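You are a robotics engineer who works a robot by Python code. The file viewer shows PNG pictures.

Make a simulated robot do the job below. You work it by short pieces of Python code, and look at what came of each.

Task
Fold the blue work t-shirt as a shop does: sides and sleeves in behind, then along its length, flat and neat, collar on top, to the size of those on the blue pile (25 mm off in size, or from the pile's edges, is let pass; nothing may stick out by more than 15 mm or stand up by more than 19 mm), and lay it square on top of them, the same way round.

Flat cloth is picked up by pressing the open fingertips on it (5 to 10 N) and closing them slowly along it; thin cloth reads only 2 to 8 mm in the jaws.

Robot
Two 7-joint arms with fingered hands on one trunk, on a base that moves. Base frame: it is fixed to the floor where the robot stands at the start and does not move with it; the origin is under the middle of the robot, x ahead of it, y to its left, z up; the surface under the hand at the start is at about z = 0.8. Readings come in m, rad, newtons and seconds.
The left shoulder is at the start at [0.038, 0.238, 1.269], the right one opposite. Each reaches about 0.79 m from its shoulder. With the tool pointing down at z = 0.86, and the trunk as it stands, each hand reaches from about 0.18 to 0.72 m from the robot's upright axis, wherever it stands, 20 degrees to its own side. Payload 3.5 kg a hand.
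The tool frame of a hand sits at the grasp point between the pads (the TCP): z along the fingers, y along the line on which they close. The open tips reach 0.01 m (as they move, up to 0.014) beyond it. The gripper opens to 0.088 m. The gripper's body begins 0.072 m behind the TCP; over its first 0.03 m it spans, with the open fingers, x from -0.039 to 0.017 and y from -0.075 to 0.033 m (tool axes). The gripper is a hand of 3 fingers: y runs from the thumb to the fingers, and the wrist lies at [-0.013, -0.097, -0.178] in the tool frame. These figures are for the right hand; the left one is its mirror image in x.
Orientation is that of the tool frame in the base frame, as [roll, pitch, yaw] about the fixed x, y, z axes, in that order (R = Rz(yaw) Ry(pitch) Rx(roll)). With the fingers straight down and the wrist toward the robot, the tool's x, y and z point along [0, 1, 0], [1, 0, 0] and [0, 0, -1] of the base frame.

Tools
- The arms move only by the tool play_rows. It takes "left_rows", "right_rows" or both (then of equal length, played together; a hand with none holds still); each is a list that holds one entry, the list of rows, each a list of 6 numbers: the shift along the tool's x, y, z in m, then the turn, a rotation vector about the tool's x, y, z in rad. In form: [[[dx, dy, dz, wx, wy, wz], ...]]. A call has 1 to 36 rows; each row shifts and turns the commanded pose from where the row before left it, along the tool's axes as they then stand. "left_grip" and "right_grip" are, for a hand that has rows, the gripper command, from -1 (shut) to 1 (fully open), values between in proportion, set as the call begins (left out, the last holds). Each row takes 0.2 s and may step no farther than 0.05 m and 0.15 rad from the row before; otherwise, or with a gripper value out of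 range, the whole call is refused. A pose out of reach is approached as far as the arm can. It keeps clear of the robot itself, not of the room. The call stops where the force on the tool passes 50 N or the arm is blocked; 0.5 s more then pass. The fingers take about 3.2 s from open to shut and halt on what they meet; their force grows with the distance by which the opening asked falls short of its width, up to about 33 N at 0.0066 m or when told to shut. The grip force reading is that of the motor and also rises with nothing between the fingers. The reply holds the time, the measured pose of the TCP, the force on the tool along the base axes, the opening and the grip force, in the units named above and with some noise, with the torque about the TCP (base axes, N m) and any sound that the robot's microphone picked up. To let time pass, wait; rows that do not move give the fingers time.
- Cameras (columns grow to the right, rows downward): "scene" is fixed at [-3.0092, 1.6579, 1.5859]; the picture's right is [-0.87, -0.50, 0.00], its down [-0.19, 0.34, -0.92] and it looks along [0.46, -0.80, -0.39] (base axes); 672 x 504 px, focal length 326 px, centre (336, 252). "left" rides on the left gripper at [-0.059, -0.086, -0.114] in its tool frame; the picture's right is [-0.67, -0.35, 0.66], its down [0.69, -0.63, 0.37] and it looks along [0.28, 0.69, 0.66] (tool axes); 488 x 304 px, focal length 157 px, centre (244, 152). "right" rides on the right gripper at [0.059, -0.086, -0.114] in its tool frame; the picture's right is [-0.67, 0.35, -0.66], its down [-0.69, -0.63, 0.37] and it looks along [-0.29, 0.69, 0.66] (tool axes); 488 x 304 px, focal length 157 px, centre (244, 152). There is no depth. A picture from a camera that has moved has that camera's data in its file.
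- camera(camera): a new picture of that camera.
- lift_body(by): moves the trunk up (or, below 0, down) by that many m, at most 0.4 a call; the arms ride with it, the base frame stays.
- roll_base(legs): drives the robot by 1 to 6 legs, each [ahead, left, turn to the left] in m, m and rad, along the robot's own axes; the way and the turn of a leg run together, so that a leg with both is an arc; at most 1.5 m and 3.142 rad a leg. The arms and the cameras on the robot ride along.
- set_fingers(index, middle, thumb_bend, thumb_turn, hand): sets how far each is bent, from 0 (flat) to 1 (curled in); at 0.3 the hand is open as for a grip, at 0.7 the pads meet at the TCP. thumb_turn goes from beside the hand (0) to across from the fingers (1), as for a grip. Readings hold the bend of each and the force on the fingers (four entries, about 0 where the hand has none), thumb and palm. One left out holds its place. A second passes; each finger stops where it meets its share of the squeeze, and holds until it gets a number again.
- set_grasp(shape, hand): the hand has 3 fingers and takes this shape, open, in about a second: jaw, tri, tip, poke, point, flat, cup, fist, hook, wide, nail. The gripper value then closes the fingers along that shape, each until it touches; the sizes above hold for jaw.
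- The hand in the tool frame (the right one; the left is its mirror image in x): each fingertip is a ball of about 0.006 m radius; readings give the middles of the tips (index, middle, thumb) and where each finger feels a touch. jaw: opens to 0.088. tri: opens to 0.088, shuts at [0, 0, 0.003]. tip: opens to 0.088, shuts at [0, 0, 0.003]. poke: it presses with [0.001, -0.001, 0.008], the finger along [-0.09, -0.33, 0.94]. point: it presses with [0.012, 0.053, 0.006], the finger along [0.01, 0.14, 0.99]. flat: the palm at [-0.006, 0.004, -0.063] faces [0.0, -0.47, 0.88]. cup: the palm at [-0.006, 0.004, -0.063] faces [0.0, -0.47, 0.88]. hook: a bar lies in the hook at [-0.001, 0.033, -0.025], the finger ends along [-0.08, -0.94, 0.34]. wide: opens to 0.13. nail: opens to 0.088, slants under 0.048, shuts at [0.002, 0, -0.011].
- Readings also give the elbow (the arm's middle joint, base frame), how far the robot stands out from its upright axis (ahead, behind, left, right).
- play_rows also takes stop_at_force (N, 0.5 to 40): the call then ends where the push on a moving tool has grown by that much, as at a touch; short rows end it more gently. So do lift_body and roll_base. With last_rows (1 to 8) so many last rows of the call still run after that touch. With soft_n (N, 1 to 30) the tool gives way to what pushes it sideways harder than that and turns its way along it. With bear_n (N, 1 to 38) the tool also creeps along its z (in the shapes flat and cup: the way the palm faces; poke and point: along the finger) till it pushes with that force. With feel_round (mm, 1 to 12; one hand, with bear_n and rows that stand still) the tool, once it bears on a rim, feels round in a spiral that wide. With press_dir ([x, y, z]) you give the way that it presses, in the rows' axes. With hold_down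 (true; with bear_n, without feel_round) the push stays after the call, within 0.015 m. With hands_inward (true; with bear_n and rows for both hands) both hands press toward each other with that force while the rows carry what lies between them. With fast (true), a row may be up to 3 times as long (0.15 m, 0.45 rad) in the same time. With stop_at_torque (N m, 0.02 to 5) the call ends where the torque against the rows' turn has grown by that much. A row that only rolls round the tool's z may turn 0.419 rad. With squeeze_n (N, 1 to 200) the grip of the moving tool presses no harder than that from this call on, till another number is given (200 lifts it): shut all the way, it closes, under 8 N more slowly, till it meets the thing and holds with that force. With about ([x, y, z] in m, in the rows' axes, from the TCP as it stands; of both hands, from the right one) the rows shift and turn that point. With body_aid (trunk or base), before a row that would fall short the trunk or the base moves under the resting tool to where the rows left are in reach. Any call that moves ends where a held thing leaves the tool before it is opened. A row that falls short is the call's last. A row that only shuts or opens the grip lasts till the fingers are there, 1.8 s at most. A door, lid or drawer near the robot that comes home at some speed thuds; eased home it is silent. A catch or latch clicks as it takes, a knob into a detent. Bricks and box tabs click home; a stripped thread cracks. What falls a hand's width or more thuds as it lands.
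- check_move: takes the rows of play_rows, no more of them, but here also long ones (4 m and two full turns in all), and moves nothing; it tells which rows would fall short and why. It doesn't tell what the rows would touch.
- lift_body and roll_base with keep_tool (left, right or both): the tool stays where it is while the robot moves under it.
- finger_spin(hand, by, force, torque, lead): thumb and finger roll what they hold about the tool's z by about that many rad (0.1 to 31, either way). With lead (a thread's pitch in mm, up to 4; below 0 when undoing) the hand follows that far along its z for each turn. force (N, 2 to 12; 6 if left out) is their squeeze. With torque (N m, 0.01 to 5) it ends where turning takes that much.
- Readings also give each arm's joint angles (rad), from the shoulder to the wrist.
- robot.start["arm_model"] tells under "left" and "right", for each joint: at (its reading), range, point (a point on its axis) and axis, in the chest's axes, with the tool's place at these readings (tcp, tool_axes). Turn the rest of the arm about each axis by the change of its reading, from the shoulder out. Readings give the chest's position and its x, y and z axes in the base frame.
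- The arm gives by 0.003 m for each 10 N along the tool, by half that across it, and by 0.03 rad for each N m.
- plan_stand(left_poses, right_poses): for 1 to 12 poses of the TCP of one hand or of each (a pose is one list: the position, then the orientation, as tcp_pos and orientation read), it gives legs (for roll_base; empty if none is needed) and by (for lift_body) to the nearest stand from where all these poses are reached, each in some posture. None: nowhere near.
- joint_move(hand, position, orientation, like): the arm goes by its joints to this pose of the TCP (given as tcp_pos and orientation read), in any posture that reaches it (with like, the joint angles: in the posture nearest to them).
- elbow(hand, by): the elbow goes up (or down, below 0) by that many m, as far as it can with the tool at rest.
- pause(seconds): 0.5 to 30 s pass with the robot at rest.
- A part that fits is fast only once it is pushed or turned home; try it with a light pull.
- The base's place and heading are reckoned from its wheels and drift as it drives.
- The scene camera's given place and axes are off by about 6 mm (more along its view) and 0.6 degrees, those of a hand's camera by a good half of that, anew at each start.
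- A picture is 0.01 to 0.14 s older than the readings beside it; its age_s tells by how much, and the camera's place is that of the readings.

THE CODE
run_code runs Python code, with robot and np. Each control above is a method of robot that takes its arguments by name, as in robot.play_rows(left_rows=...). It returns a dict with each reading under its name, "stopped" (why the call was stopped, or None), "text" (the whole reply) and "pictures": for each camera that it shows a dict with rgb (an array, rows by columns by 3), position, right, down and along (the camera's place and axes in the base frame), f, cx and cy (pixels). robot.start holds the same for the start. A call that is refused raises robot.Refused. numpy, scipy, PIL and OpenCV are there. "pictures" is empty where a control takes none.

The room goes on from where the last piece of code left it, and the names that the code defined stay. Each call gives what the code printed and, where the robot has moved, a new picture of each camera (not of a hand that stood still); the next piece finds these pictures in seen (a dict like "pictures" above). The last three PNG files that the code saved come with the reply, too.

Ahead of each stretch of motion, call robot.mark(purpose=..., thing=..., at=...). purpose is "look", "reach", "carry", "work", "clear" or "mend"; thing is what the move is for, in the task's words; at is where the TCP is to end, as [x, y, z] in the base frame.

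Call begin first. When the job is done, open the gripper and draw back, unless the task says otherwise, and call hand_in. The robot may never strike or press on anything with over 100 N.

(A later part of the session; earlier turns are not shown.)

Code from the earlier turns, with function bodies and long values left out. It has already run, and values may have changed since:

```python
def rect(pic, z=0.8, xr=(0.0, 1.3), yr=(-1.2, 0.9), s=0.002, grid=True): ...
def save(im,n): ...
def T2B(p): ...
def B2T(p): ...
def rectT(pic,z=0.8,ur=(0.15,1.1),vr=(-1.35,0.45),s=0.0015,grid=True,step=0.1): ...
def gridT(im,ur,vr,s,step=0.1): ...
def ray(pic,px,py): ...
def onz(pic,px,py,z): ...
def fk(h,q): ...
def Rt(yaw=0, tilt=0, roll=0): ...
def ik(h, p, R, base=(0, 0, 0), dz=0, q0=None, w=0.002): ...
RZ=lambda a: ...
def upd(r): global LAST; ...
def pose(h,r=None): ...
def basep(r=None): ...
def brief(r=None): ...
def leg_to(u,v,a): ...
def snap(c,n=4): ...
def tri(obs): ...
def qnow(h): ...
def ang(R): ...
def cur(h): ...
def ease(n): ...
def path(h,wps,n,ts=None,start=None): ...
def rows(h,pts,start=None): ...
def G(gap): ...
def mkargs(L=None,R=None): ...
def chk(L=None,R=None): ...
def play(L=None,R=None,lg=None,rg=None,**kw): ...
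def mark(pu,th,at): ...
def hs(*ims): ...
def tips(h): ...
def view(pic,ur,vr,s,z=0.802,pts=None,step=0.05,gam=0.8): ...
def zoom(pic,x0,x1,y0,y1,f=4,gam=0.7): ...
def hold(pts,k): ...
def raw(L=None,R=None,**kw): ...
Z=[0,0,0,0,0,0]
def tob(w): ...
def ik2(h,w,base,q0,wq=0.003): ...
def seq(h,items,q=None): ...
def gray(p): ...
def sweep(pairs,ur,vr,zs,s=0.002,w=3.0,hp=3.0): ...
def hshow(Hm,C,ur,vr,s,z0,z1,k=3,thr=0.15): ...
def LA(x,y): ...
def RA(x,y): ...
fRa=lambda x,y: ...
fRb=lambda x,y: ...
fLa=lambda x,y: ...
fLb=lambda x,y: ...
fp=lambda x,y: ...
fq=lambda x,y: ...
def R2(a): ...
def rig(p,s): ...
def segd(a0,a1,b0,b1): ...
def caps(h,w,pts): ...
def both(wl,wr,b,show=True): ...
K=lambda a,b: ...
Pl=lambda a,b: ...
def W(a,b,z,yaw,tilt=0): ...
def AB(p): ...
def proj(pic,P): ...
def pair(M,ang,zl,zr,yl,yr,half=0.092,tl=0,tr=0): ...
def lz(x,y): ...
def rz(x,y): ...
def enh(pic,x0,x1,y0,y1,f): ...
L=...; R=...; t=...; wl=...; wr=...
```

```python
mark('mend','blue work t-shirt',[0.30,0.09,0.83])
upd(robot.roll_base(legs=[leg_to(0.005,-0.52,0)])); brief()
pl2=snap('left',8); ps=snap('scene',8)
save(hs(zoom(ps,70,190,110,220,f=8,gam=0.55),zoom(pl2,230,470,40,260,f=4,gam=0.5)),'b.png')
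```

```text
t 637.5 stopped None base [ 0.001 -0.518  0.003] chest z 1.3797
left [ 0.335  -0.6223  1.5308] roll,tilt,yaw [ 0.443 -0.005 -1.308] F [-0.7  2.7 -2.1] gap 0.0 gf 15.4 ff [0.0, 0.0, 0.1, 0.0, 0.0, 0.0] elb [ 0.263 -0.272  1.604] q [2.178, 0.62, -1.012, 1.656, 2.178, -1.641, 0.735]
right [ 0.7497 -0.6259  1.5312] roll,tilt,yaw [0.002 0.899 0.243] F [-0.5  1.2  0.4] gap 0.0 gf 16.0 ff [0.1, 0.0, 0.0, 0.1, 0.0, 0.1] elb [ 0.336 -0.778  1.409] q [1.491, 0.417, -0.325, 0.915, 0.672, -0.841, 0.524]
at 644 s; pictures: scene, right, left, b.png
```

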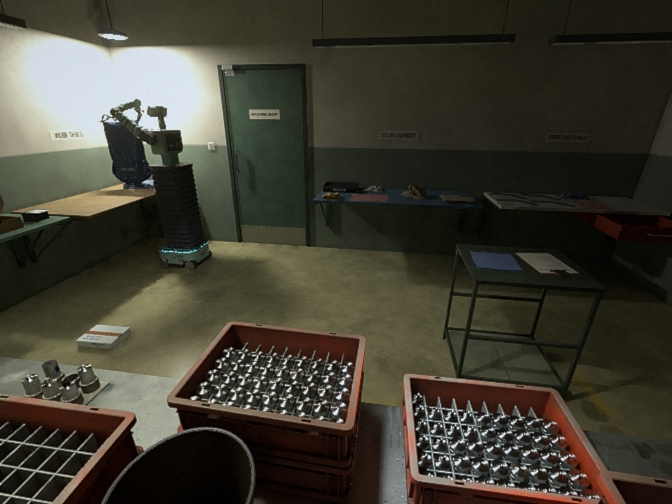

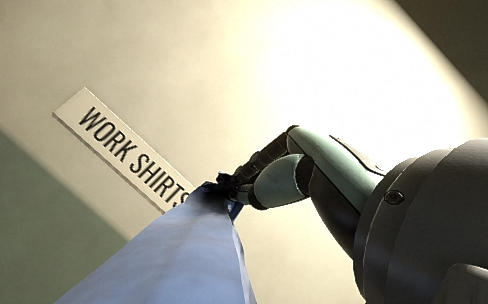

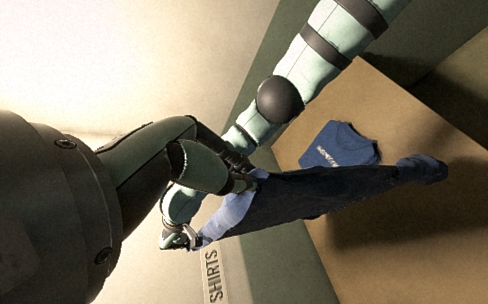

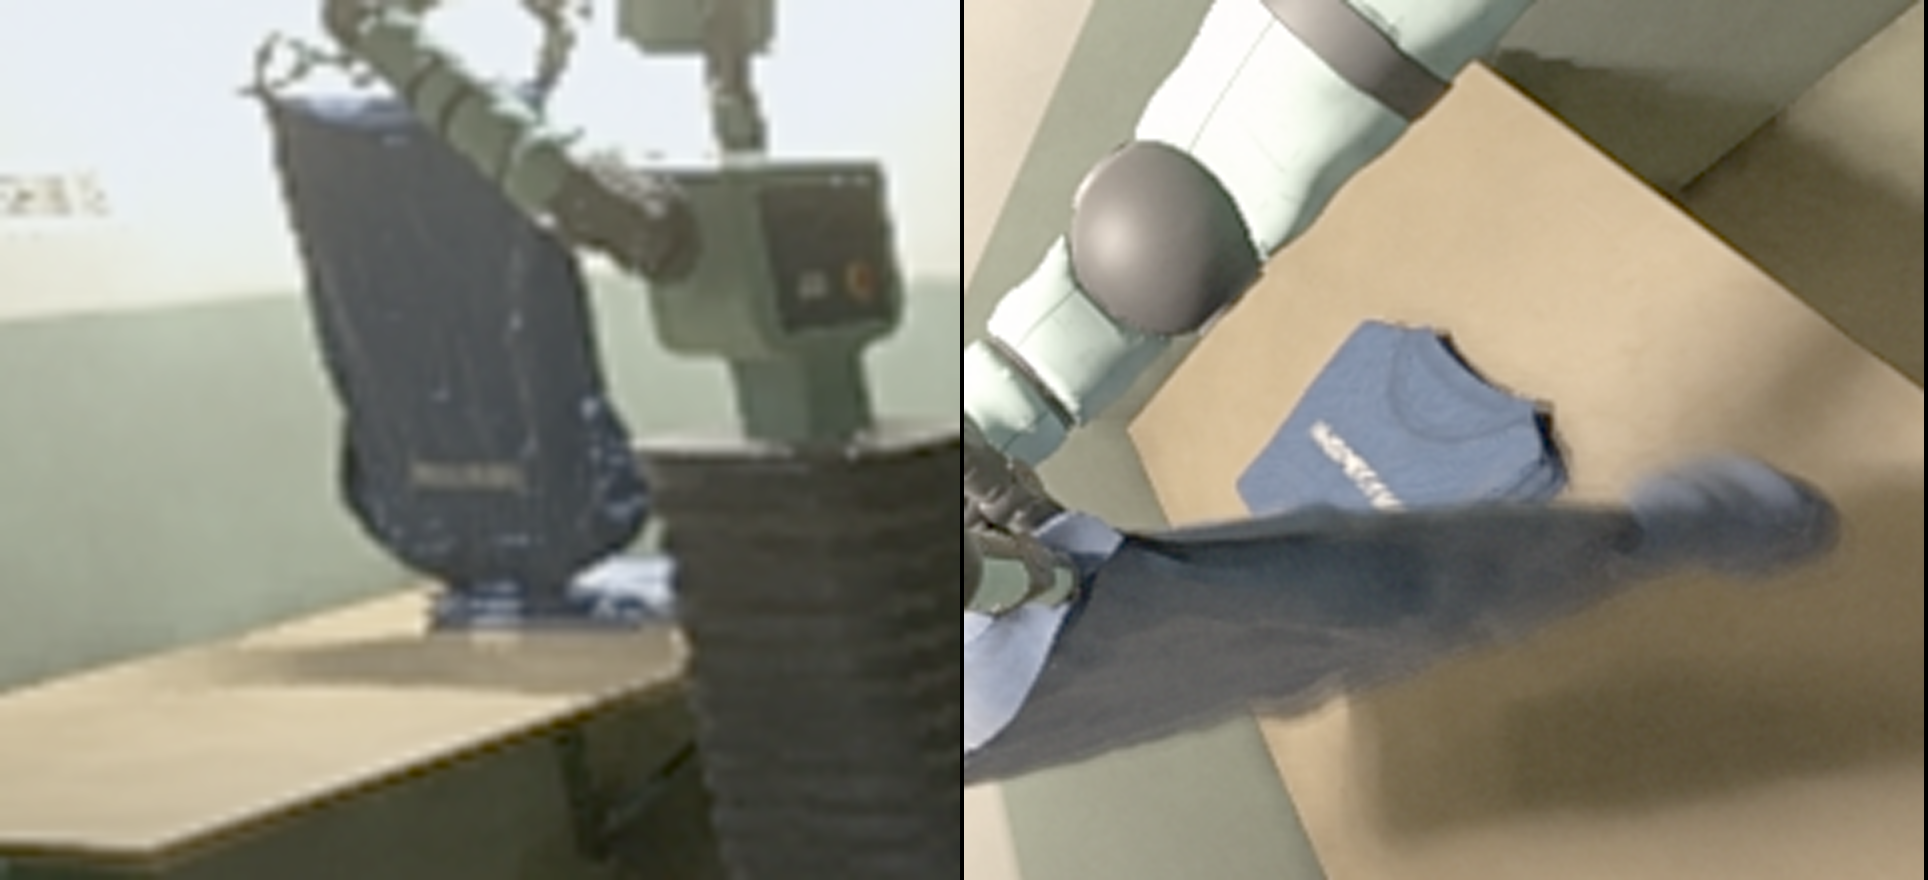

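```python
L=path('left',[[0.333,-0.61,1.485,-1.3,0,0.42],[0.325,-0.49,1.35,-1.3,0,0.25]],12); R=path('right',[[0.748,-0.613,1.485,0.25,0.85,0],[0.74,-0.493,1.35,0.25,0.6,0]],12)
t=chk(L,R)
if 'short' not in t:
    play(L,R)
    upd(robot.roll_base(legs=[leg_to(0.005,-0.30,0)])); brief()
    upd(robot.lift_body(by=-0.2)); brief()
    pl2=snap('left',4); ps=snap('scene',4)
    save(hs(zoom(ps,60,180,130,220,f=8,gam=0.55),zoom(pl2,150,420,0,260,f=3,gam=0.6)),'b.png')
```

```text
left_rows max step 0.026 0.024
right_rows max step 0.026 0.035
every row is in reach
left fingertips at the last pose, as now bent (base frame): [[0.475, -0.348, 1.345], [0.487, -0.34, 1.348], [0.473, -0.334, 1.346]]
right fingertips at the last pose, as now bent (base frame): [[0.865, -0.192, 1.348], [0.874, -0.203, 1.348], [0.862, -0.203, 1.342]]
t 647.0 stopped None base [ 0.001 -0.518  0.003] chest z 1.3804
left [ 0.3249 -0.4869  1.3502] roll,tilt,yaw [ 0.25  -0.002 -1.297] F [-0.7  1.2 -0.9] gap 0.0 gf 16.2 ff [0.0, 0.0, 0.1, 0.1, 0.0, 0.0] elb [ 0.273 -0.12   1.486] q [1.639, 1.03, -1.0, 2.32, 1.936, -1.377, 0.778]
right [ 0.7396 -0.4884  1.3498] roll,tilt,yaw [-0.005  0.601  0.252] F [0.3 0.8 0.7] gap 0.0 gf 16.0 ff [0.0, 0.1, 0.1, 0.1, 0.0, 0.0] elb [ 0.328 -0.688  1.364] q [1.436, 0.094, -0.414, 0.703, 0.454, -0.895, 0.733]
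t 649.7 stopped None base [ 0.008 -0.296 -0.   ] chest z 1.3804
left [ 0.3288 -0.259   1.3499] roll,tilt,yaw [ 0.25   0.002 -1.291] F [ 0.1 -0.7  0.3] gap 0.0 gf 16.2 ff [0.0, 0.0, 0.0, 0.0, 0.0, 0.0] elb [0.275 0.106 1.486] q [1.639, 1.03, -1.0, 2.318, 1.936, -1.375, 0.777]
right [ 0.743  -0.2587  1.3497] roll,tilt,yaw [-0.007  0.601  0.257] F [-0.2 -1.2  0. ] gap 0.0 gf 16.2 ff [0.0, 0.0, 0.0, 0.0, 0.0, 0.0] elb [ 0.332 -0.463  1.364] q [1.438, 0.094, -0.414, 0.702, 0.454, -0.895, 0.733]
t 653.2 stopped None base [ 0.008 -0.296 -0.   ] chest z 1.1792
left [ 0.3274 -0.262   1.1519] roll,tilt,yaw [ 0.251  0.002 -1.291] F [ 0.6  0.3 -2.4] gap 0.0 gf 15.9 ff [0.0, 0.0, 0.1, 0.1, 0.0, 0.2] elb [0.293 0.107 1.315] q [1.887, 1.117, -1.079, 2.417, 1.957, -1.295, 0.862]
right [ 0.741  -0.2618  1.152 ] roll,tilt,yaw [-0.005  0.601  0.257] F [-0.2 -0.7  0.3] gap 0.0 gf 15.9 ff [0.0, 0.0, 0.0, 0.0, 0.0, 0.0] elb [ 0.35  -0.446  1.106] q [1.379, -0.014, -0.082, 1.021, 0.279, -1.147, 0.62]
at 654 s; pictures: scene, right, left, b.png
```

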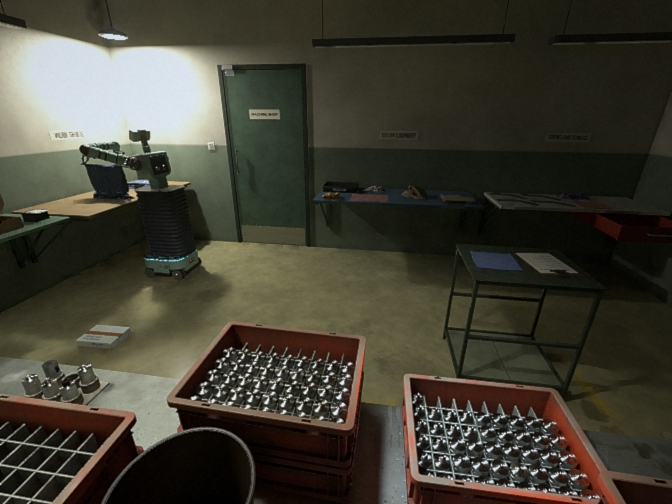

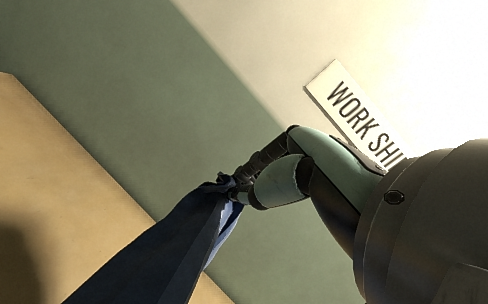

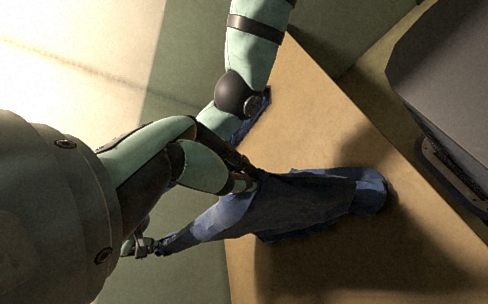

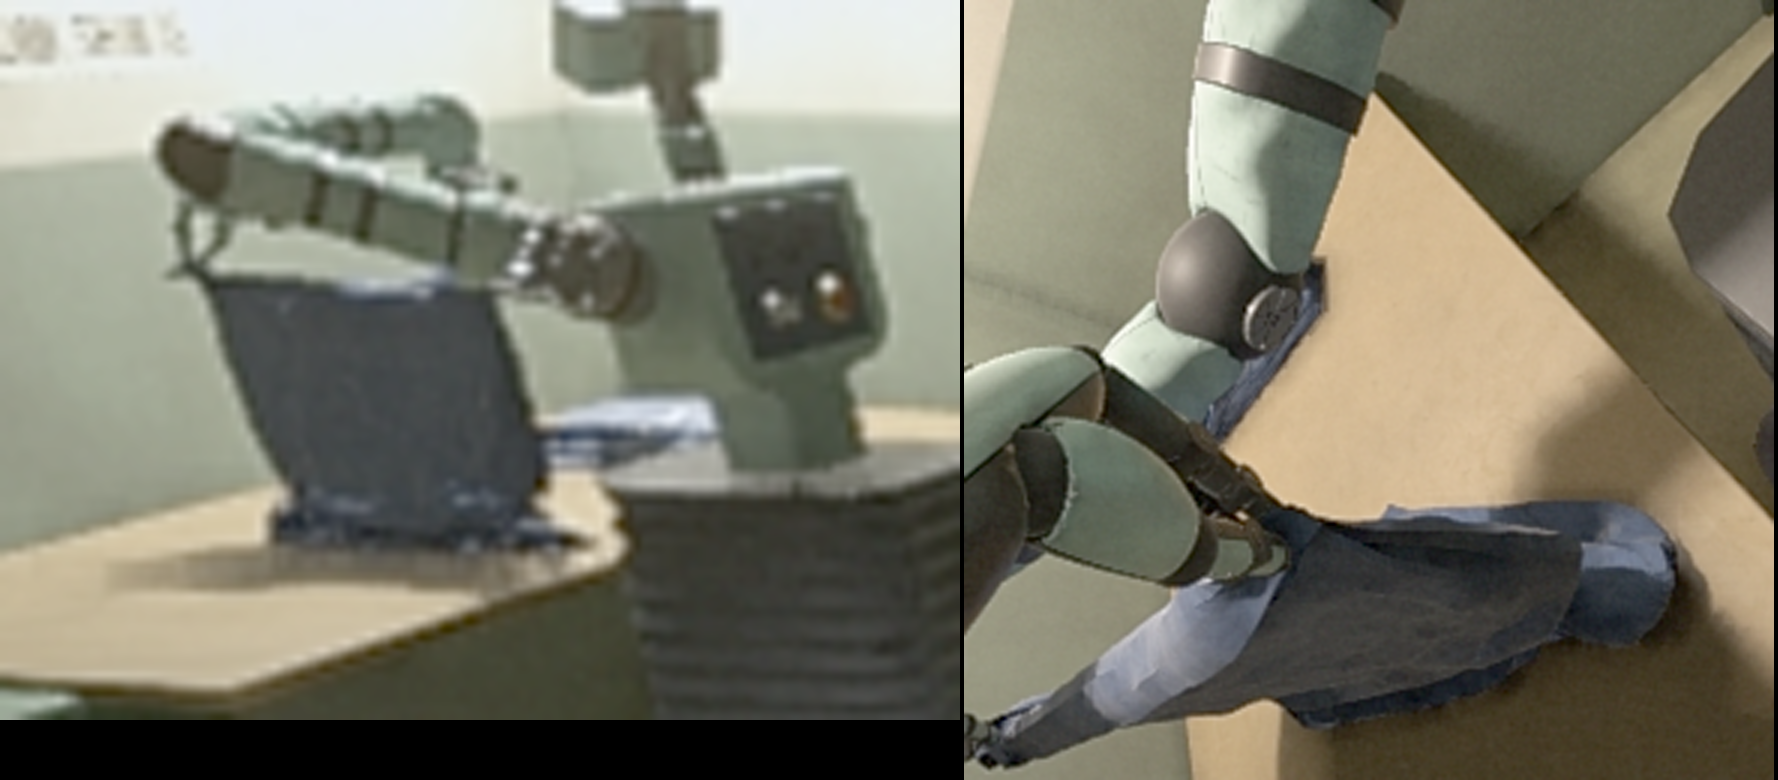

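```python
pl2=snap('left',8)
save(hs(view(pl2,(0.2,0.9),(-0.7,-0.1),0.0008,z=0.81,gam=0.55),zoom(pl2,230,420,140,260,f=5,gam=0.5)),'b.png')
```

```text
at 654 s; pictures: b.png
```

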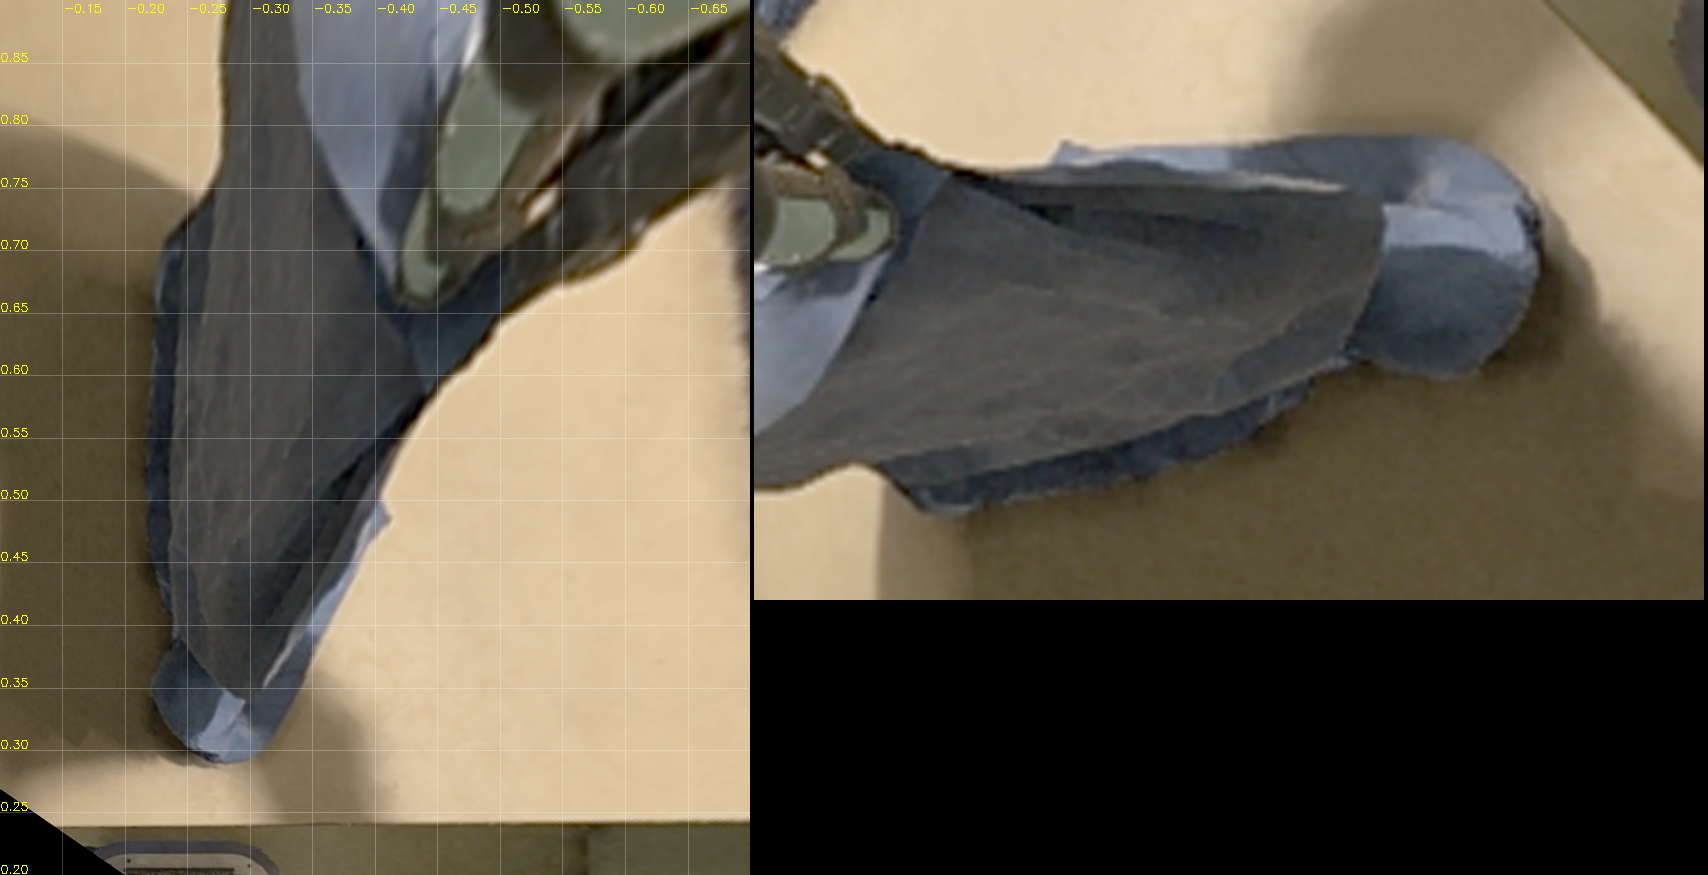

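```python
upd(robot.roll_base(legs=[leg_to(0.008,-0.13,0)])); brief()
upd(robot.roll_base(legs=[leg_to(0.008,0.06,0)],keep_tool='both')); brief()
cl=cur('left')
L=path('left',[[0.305,cl[1]+0.15,0.97,-1.3,0,0.1]],10); R=path('right',[[0.72,cl[1]+0.15,0.97,0.25,0.45,0]],10)
t=chk(L,R)
if 'short' not in t:
    play(L,R)
pl2=snap('left',4); ps=snap('scene',4)
save(hs(view(pl2,(0.2,0.9),(-0.6,0.15),0.0008,z=0.81,gam=0.55),zoom(ps,40,160,130,220,f=8,gam=0.55)),'b.png')
```

```text
t 656.2 stopped None base [ 0.008 -0.129  0.002] chest z 1.1791
left [ 0.3273 -0.0909  1.1501] roll,tilt,yaw [ 0.25   0.002 -1.291] F [-0.5  0.5 -1.6] gap 0.0 gf 16.1 ff [0.1, 0.1, 0.0, 0.0, 0.0, 0.1] elb [0.292 0.277 1.314] q [1.883, 1.115, -1.082, 2.417, 1.951, -1.295, 0.862]
right [ 0.7412 -0.0906  1.1499] roll,tilt,yaw [-0.007  0.597  0.257] F [1.6 0.  1. ] gap 0.0 gf 15.7 ff [0.0, 0.0, 0.0, 0.1, 0.0, 0.1] elb [ 0.349 -0.277  1.106] q [1.379, -0.014, -0.084, 1.016, 0.279, -1.143, 0.62]
t 661.2 stopped None base [0.007 0.062 0.003] chest z 1.1791
left [ 0.328  -0.0947  1.15  ] roll,tilt,yaw [ 0.25  -0.002 -1.295] F [-1.2  2.8 -1.3] gap 0.0 gf 16.0 ff [0.0, 0.0, 0.0, 0.0, 0.0, 0.0] elb [0.338 0.269 1.338] q [2.112, 0.464, -1.232, 1.918, 1.794, -1.321, 1.068]
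right [ 0.7411 -0.0951  1.1497] roll,tilt,yaw [-0.001  0.599  0.251] F [-1.5  1.3  2. ] gap 0.0 gf 15.7 ff [0.0, 0.0, 0.0, 0.1, 0.1, 0.1] elb [ 0.345 -0.19   1.065] q [1.168, 0.262, 0.094, 1.309, 0.672, -1.295, 0.333]
left_rows max step 0.032 0.02
right_rows max step 0.032 0.02
every row is in reach
left fingertips at the last pose, as now bent (base frame): [[0.264, 0.156, 0.965], [0.276, 0.163, 0.967], [0.262, 0.169, 0.966]]
right fingertips at the last pose, as now bent (base frame): [[0.654, 0.312, 0.967], [0.663, 0.301, 0.967], [0.65, 0.301, 0.963]]
t 664.6 stopped None base [0.007 0.062 0.003] chest z 1.179
left [0.3053 0.0576 0.9698] roll,tilt,yaw [ 0.099 -0.004 -1.299] F [-0.7  1.1 -0.5] gap 0.0 gf 16.3 ff [0.0, 0.0, 0.1, 0.1, 0.0, 0.0] elb [0.346 0.422 1.197] q [1.545, 0.827, -1.44, 2.449, 1.229, -1.169, 1.129]
right [0.721  0.0554 0.9698] roll,tilt,yaw [-0.003  0.449  0.251] F [-0.3 -0.6  0.3] gap 0.0 gf 16.3 ff [0.0, 0.1, 0.0, 0.1, 0.0, 0.0] elb [ 0.332 -0.162  1.037] q [1.108, 0.197, -0.513, 1.094, 0.419, -1.0, 0.834]
at 666 s; pictures: scene, right, left, b.png
```

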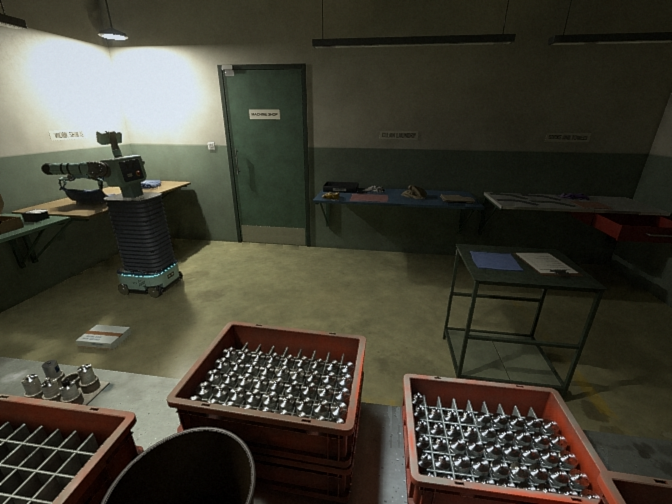

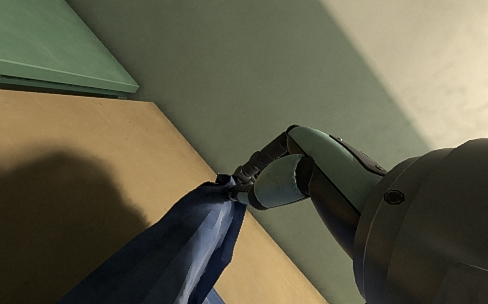

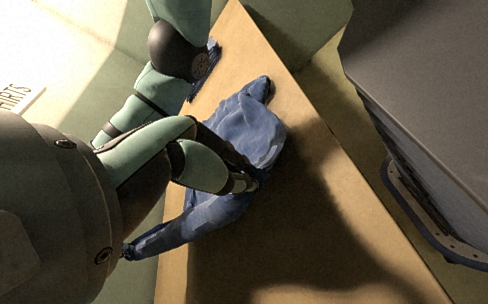

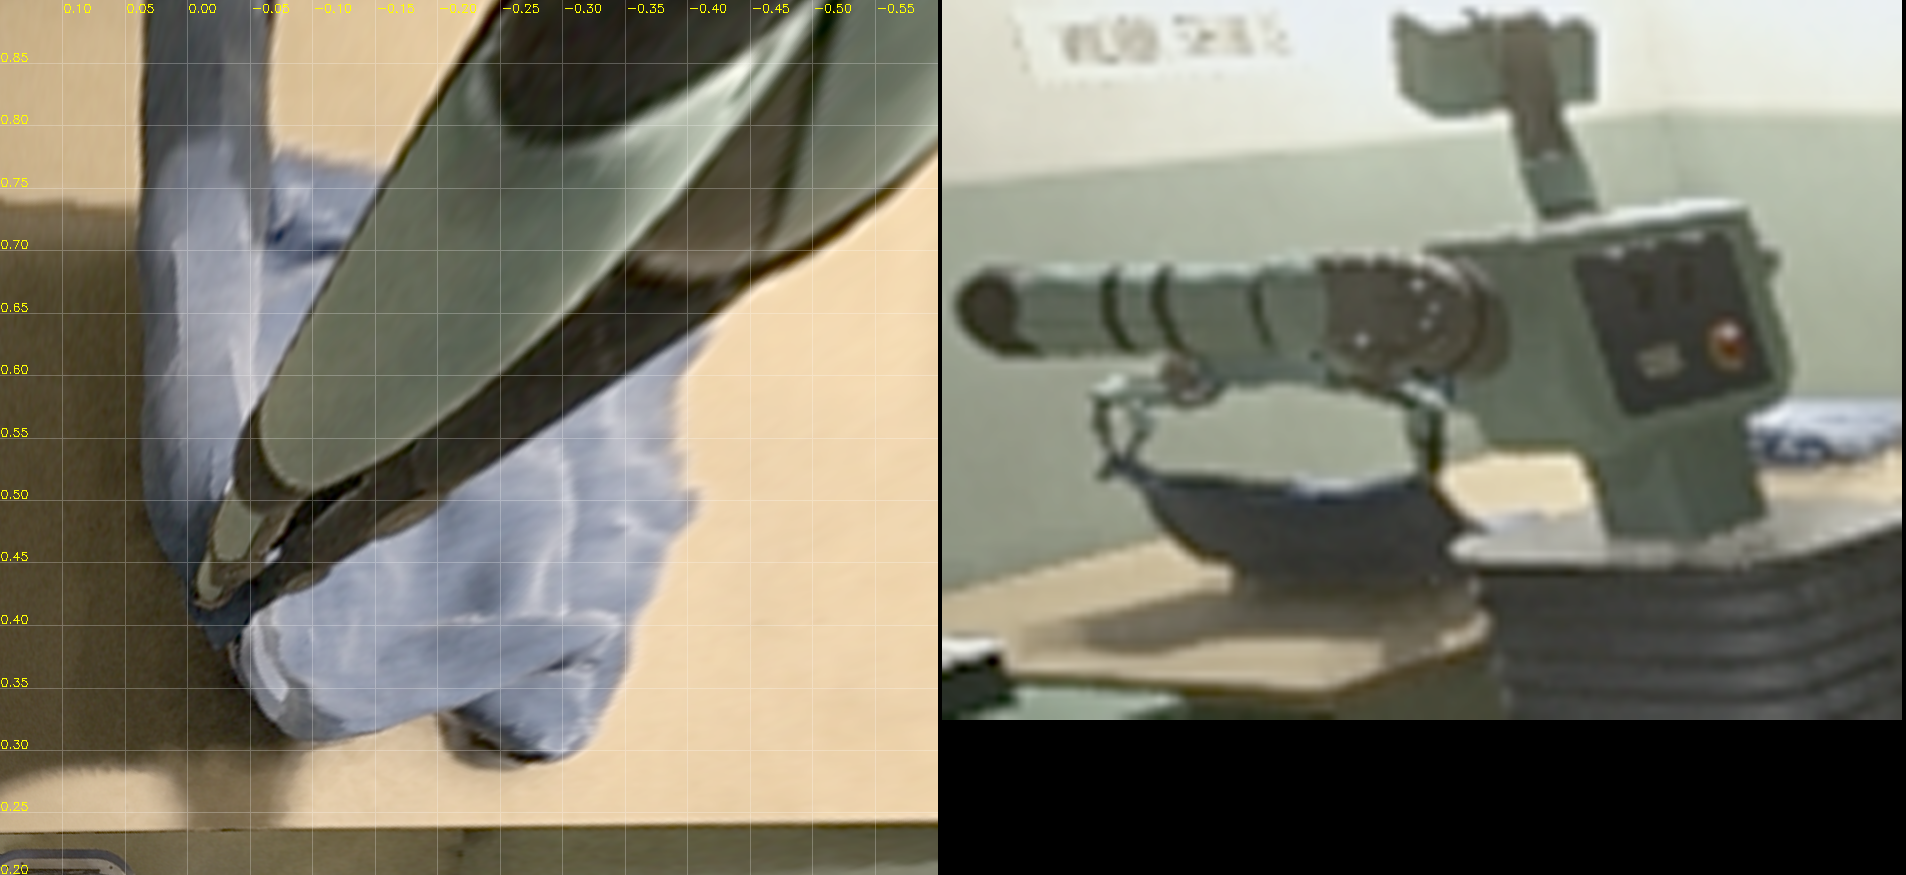

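```python
print('box',B2T(onz(ps,115,337,0.0)).round(2),B2T(onz(ps,130,330,0.0)).round(2))
L=path('left',[[0.305,0.07,0.825,-1.3,0,0]],8); R=path('right',[[0.72,0.07,0.825,0.25,0.4,0]],8)
t=chk(L,R)
upd(robot.roll_base(legs=[leg_to(0.008,0.235,0)])); brief()
cl=cur('left')
L=path('left',[[0.302,cl[1]+0.028,0.89,-1.3,0,0],[0.30,cl[1]+0.04,0.824,-1.3,0,0]],9); R=path('right',[[0.717,cl[1]+0.028,0.89,0.25,0.42,0],[0.715,cl[1]+0.04,0.828,0.25,0.42,0]],9)
t=chk(L,R)
if 'short' not in t:
    play(L,R)
pl2=snap('left',4); ps=snap('scene',4)
save(hs(view(pl2,(0.2,0.9),(-0.5,0.33),0.0008,z=0.81,gam=0.55),zoom(ps,20,130,150,230,f=8,gam=0.55)),'b.png')
```

```text
box [-0.21  0.84  0.  ] [-0.26  0.74  0.  ]
left_rows max step 0.024 0.017
right_rows max step 0.024 0.008
every row is in reach
left fingertips at the last pose, as now bent (base frame): [[0.259, 0.167, 0.821], [0.27, 0.175, 0.821], [0.257, 0.18, 0.821]]
right fingertips at the last pose, as now bent (base frame): [[0.648, 0.326, 0.823], [0.657, 0.315, 0.822], [0.644, 0.315, 0.819]]
t 667.9 stopped None base [ 0.005  0.239 -0.001] chest z 1.179
left [0.3059 0.2315 0.9696] roll,tilt,yaw [ 0.098  0.006 -1.301] F [-1.2  1.  -1.3] gap 0.0 gf 16.1 ff [0.0, 0.0, 0.1, 0.0, 0.1, 0.1] elb [0.347 0.596 1.195] q [1.538, 0.831, -1.438, 2.45, 1.218, -1.162, 1.126]
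right [0.7213 0.2284 0.9699] roll,tilt,yaw [-0.007  0.449  0.251] F [-1.7  1.3  0.3] gap 0.0 gf 15.6 ff [0.0, 0.0, 0.1, 0.0, 0.0, 0.0] elb [0.331 0.011 1.037] q [1.108, 0.197, -0.513, 1.093, 0.417, -1.0, 0.834]
left_rows max step 0.023 0.027
right_rows max step 0.022 0.008
every row is in reach
left fingertips at the last pose, as now bent (base frame): [[0.183, 0.353, 0.82], [0.195, 0.361, 0.82], [0.181, 0.366, 0.82]]
right fingertips at the last pose, as now bent (base frame): [[0.572, 0.511, 0.826], [0.581, 0.5, 0.826], [0.569, 0.5, 0.822]]
t 671.4 stopped None base [ 0.005  0.239 -0.001] chest z 1.179
left [0.2999 0.2707 0.8243] roll,tilt,yaw [ 0.002 -0.002 -1.3  ] F [-1.1 -0.  -0.1] gap 0.0 gf 16.2 ff [0.0, 0.1, 0.0, 0.1, 0.0, 0.0] elb [0.3   0.641 1.085] q [1.108, 0.867, -1.574, 2.271, 0.843, -0.906, 0.841]
right [0.7146 0.2693 0.8274] roll,tilt,yaw [-0.003  0.423  0.248] F [0.6 0.7 2.6] gap 0.0 gf 16.1 ff [0.0, 0.0, 0.0, 0.0, 0.1, 0.0] elb [0.318 0.083 1.036] q [1.152, -0.037, -0.609, 0.476, -0.024, -0.483, 1.002]
at 672 s; pictures: scene, right, left, b.png
```

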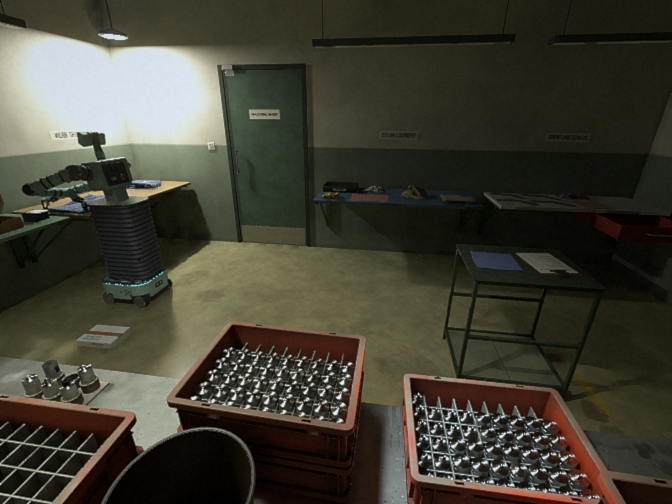

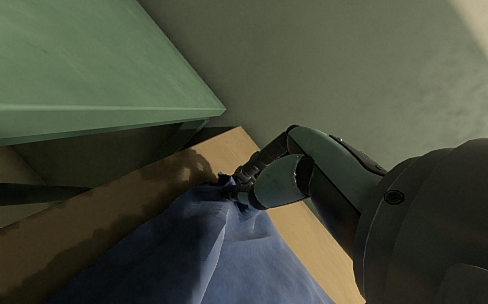

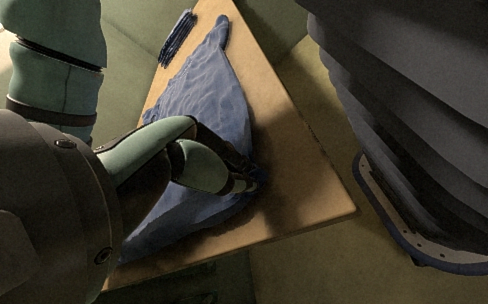

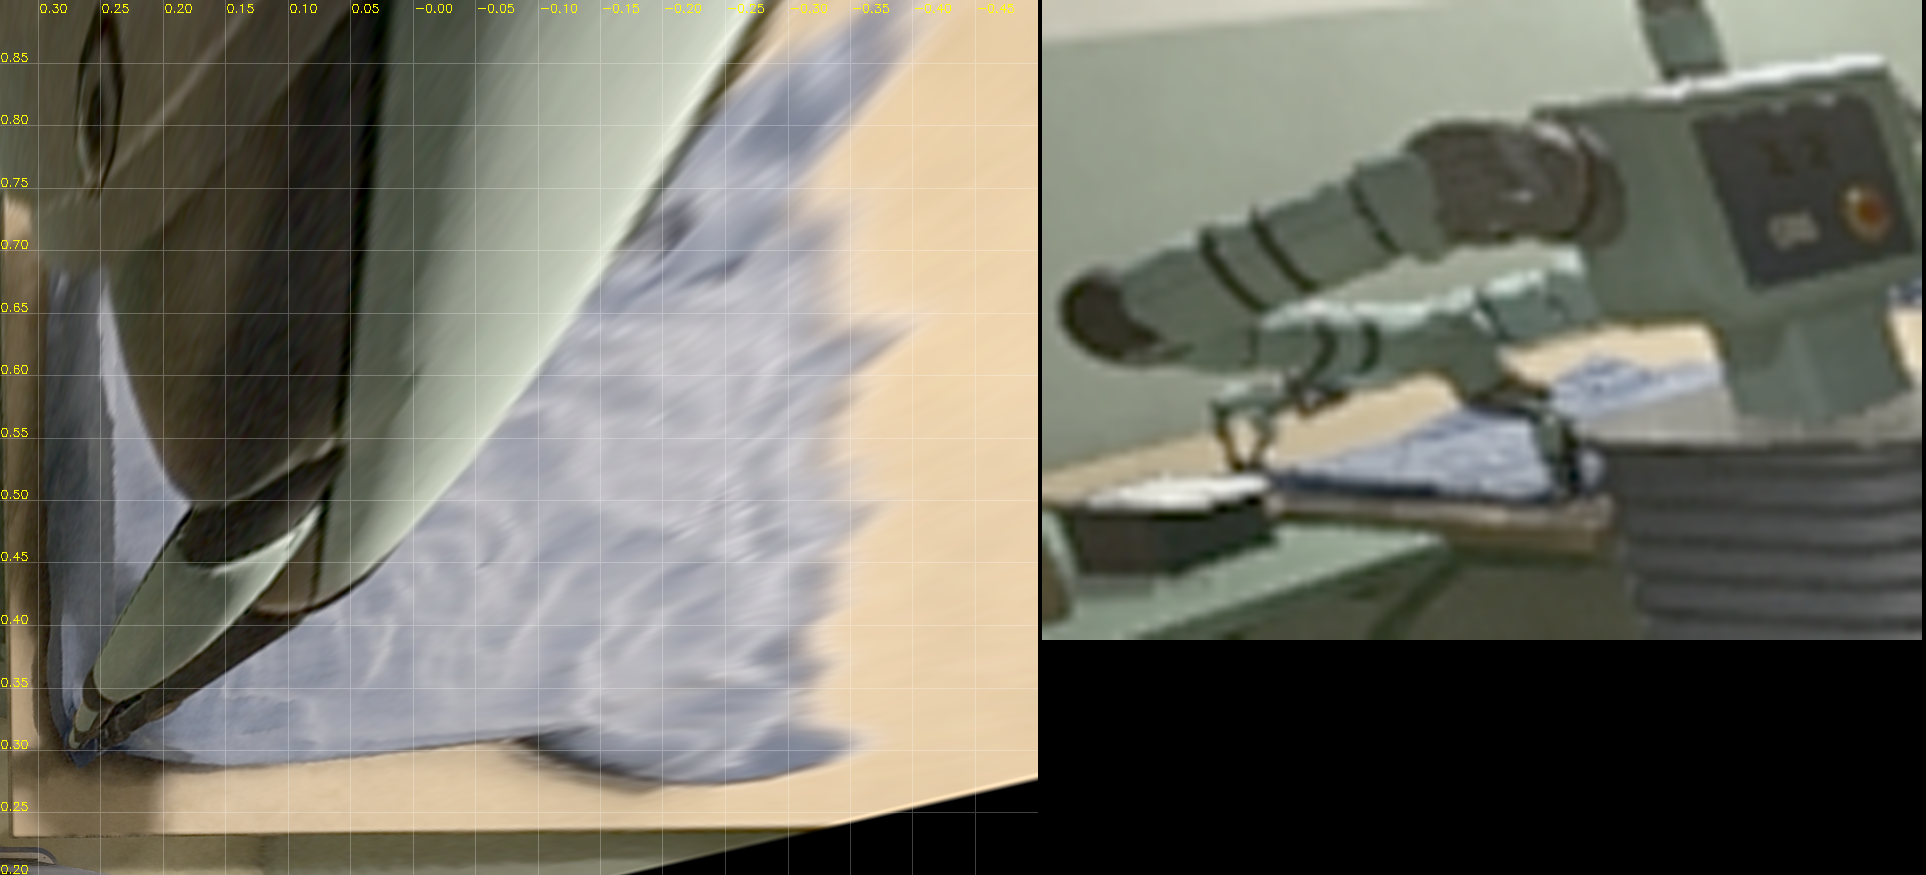

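```python
mark('clear','hem of the blue work t-shirt',[0.38,0.2,1.05])
raw([Z]*5,[Z]*5,left_grip=G(0.035),right_grip=G(0.035))
L=path('left',[[0.305,0.268,0.87,-1.3,0],[0.42,0.30,1.06,-1.0,-0.1]],14); R=path('right',[[0.71,0.265,0.87,0.25,0.4],[0.55,-0.02,1.08,0.2,-0.1]],14)
t=chk(L,R)
if 'short' not in t:
    play(L,R)
    mark('mend','sleeves of the blue work t-shirt',[0.3,-0.22,0.82])
    upd(robot.roll_base(legs=[leg_to(0.008,-0.16,0)])); brief()
    pl=snap('left',8); pr=snap('right',8)
    save(hs(view(pl,(0.2,0.92),(-0.5,0.1),0.0007,z=0.805),view(pr,(0.2,0.92),(-0.5,0.1),0.0007,z=0.805)),'b.png')
    save(hs(zoom(pl,0,488,0,304,f=2),zoom(pr,0,488,0,304,f=2)),'a.png')
```

```text
t 673.3 stopped None base [ 0.005  0.239 -0.001] chest z 1.179
left [0.2998 0.2706 0.8243] roll,tilt,yaw [ 0.002 -0.004 -1.3  ] F [-1.4 -0.1 -0.1] gap 0.0339 gf 0.0 ff [0.0, 0.1, 0.1, 0.1, 0.1, 0.0] elb [0.3   0.641 1.085] q [1.108, 0.867, -1.574, 2.271, 0.843, -0.906, 0.841]
right [0.7148 0.27   0.8281] roll,tilt,yaw [-0.003  0.425  0.248] F [0.8 0.5 2.5] gap 0.0345 gf 0.1 ff [0.1, 0.1, 0.0, 0.1, 0.0, 0.0] elb [0.318 0.084 1.037] q [1.155, -0.038, -0.609, 0.475, -0.024, -0.482, 1.002]
left_rows max step 0.026 0.044
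right_rows max step 0.044 0.056
every row is in reach
left fingertips at the last pose, as now bent (base frame): [[0.303, 0.411, 1.053], [0.312, 0.423, 1.053], [0.267, 0.444, 1.06]]
right fingertips at the last pose, as now bent (base frame): [[0.541, 0.192, 1.074], [0.549, 0.181, 1.075], [0.503, 0.162, 1.08]]
t 677.2 stopped None base [ 0.005  0.239 -0.001] chest z 1.179
left [0.4196 0.2989 1.0597] roll,tilt,yaw [-0.005 -0.1   -1.004] F [-1.  -0.4 -1. ] gap 0.0339 gf 0.1 ff [0.0, 0.0, 0.1, 0.0, 0.1, 0.0] elb [0.303 0.647 1.28 ] q [1.778, 1.119, -1.414, 2.142, 1.874, -1.089, 0.763]
right [ 0.5522 -0.0213  1.0801] roll,tilt,yaw [ 0.003 -0.105  0.204] F [-0.6  0.1  1.9] gap 0.0345 gf 0.1 ff [0.0, 0.1, 0.1, 0.1, 0.1, 0.1] elb [ 0.296 -0.167  1.078] q [0.984, 0.784, -0.161, 1.751, 1.766, -2.339, 1.237]
t 680.3 stopped None base [ 0.012 -0.15   0.001] chest z 1.179
left [ 0.4216 -0.0872  1.0596] roll,tilt,yaw [-0.005 -0.1   -0.999] F [-0.7  1.2  0.3] gap 0.0339 gf 0.0 ff [0.0, 0.0, 0.0, 0.0, 0.0, 0.1] elb [0.302 0.26  1.28 ] q [1.778, 1.117, -1.414, 2.14, 1.874, -1.089, 0.763]
right [ 0.5553 -0.4063  1.0801] roll,tilt,yaw [ 0.005 -0.103  0.209] F [ 0.1 -1.  -0.2] gap 0.0345 gf 0.1 ff [0.0, 0.0, 0.0, 0.0, 0.0, 0.0] elb [ 0.3   -0.554  1.078] q [0.984, 0.784, -0.161, 1.751, 1.766, -2.339, 1.237]
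at 680 s; pictures: scene, right, left, b.png, a.png
```

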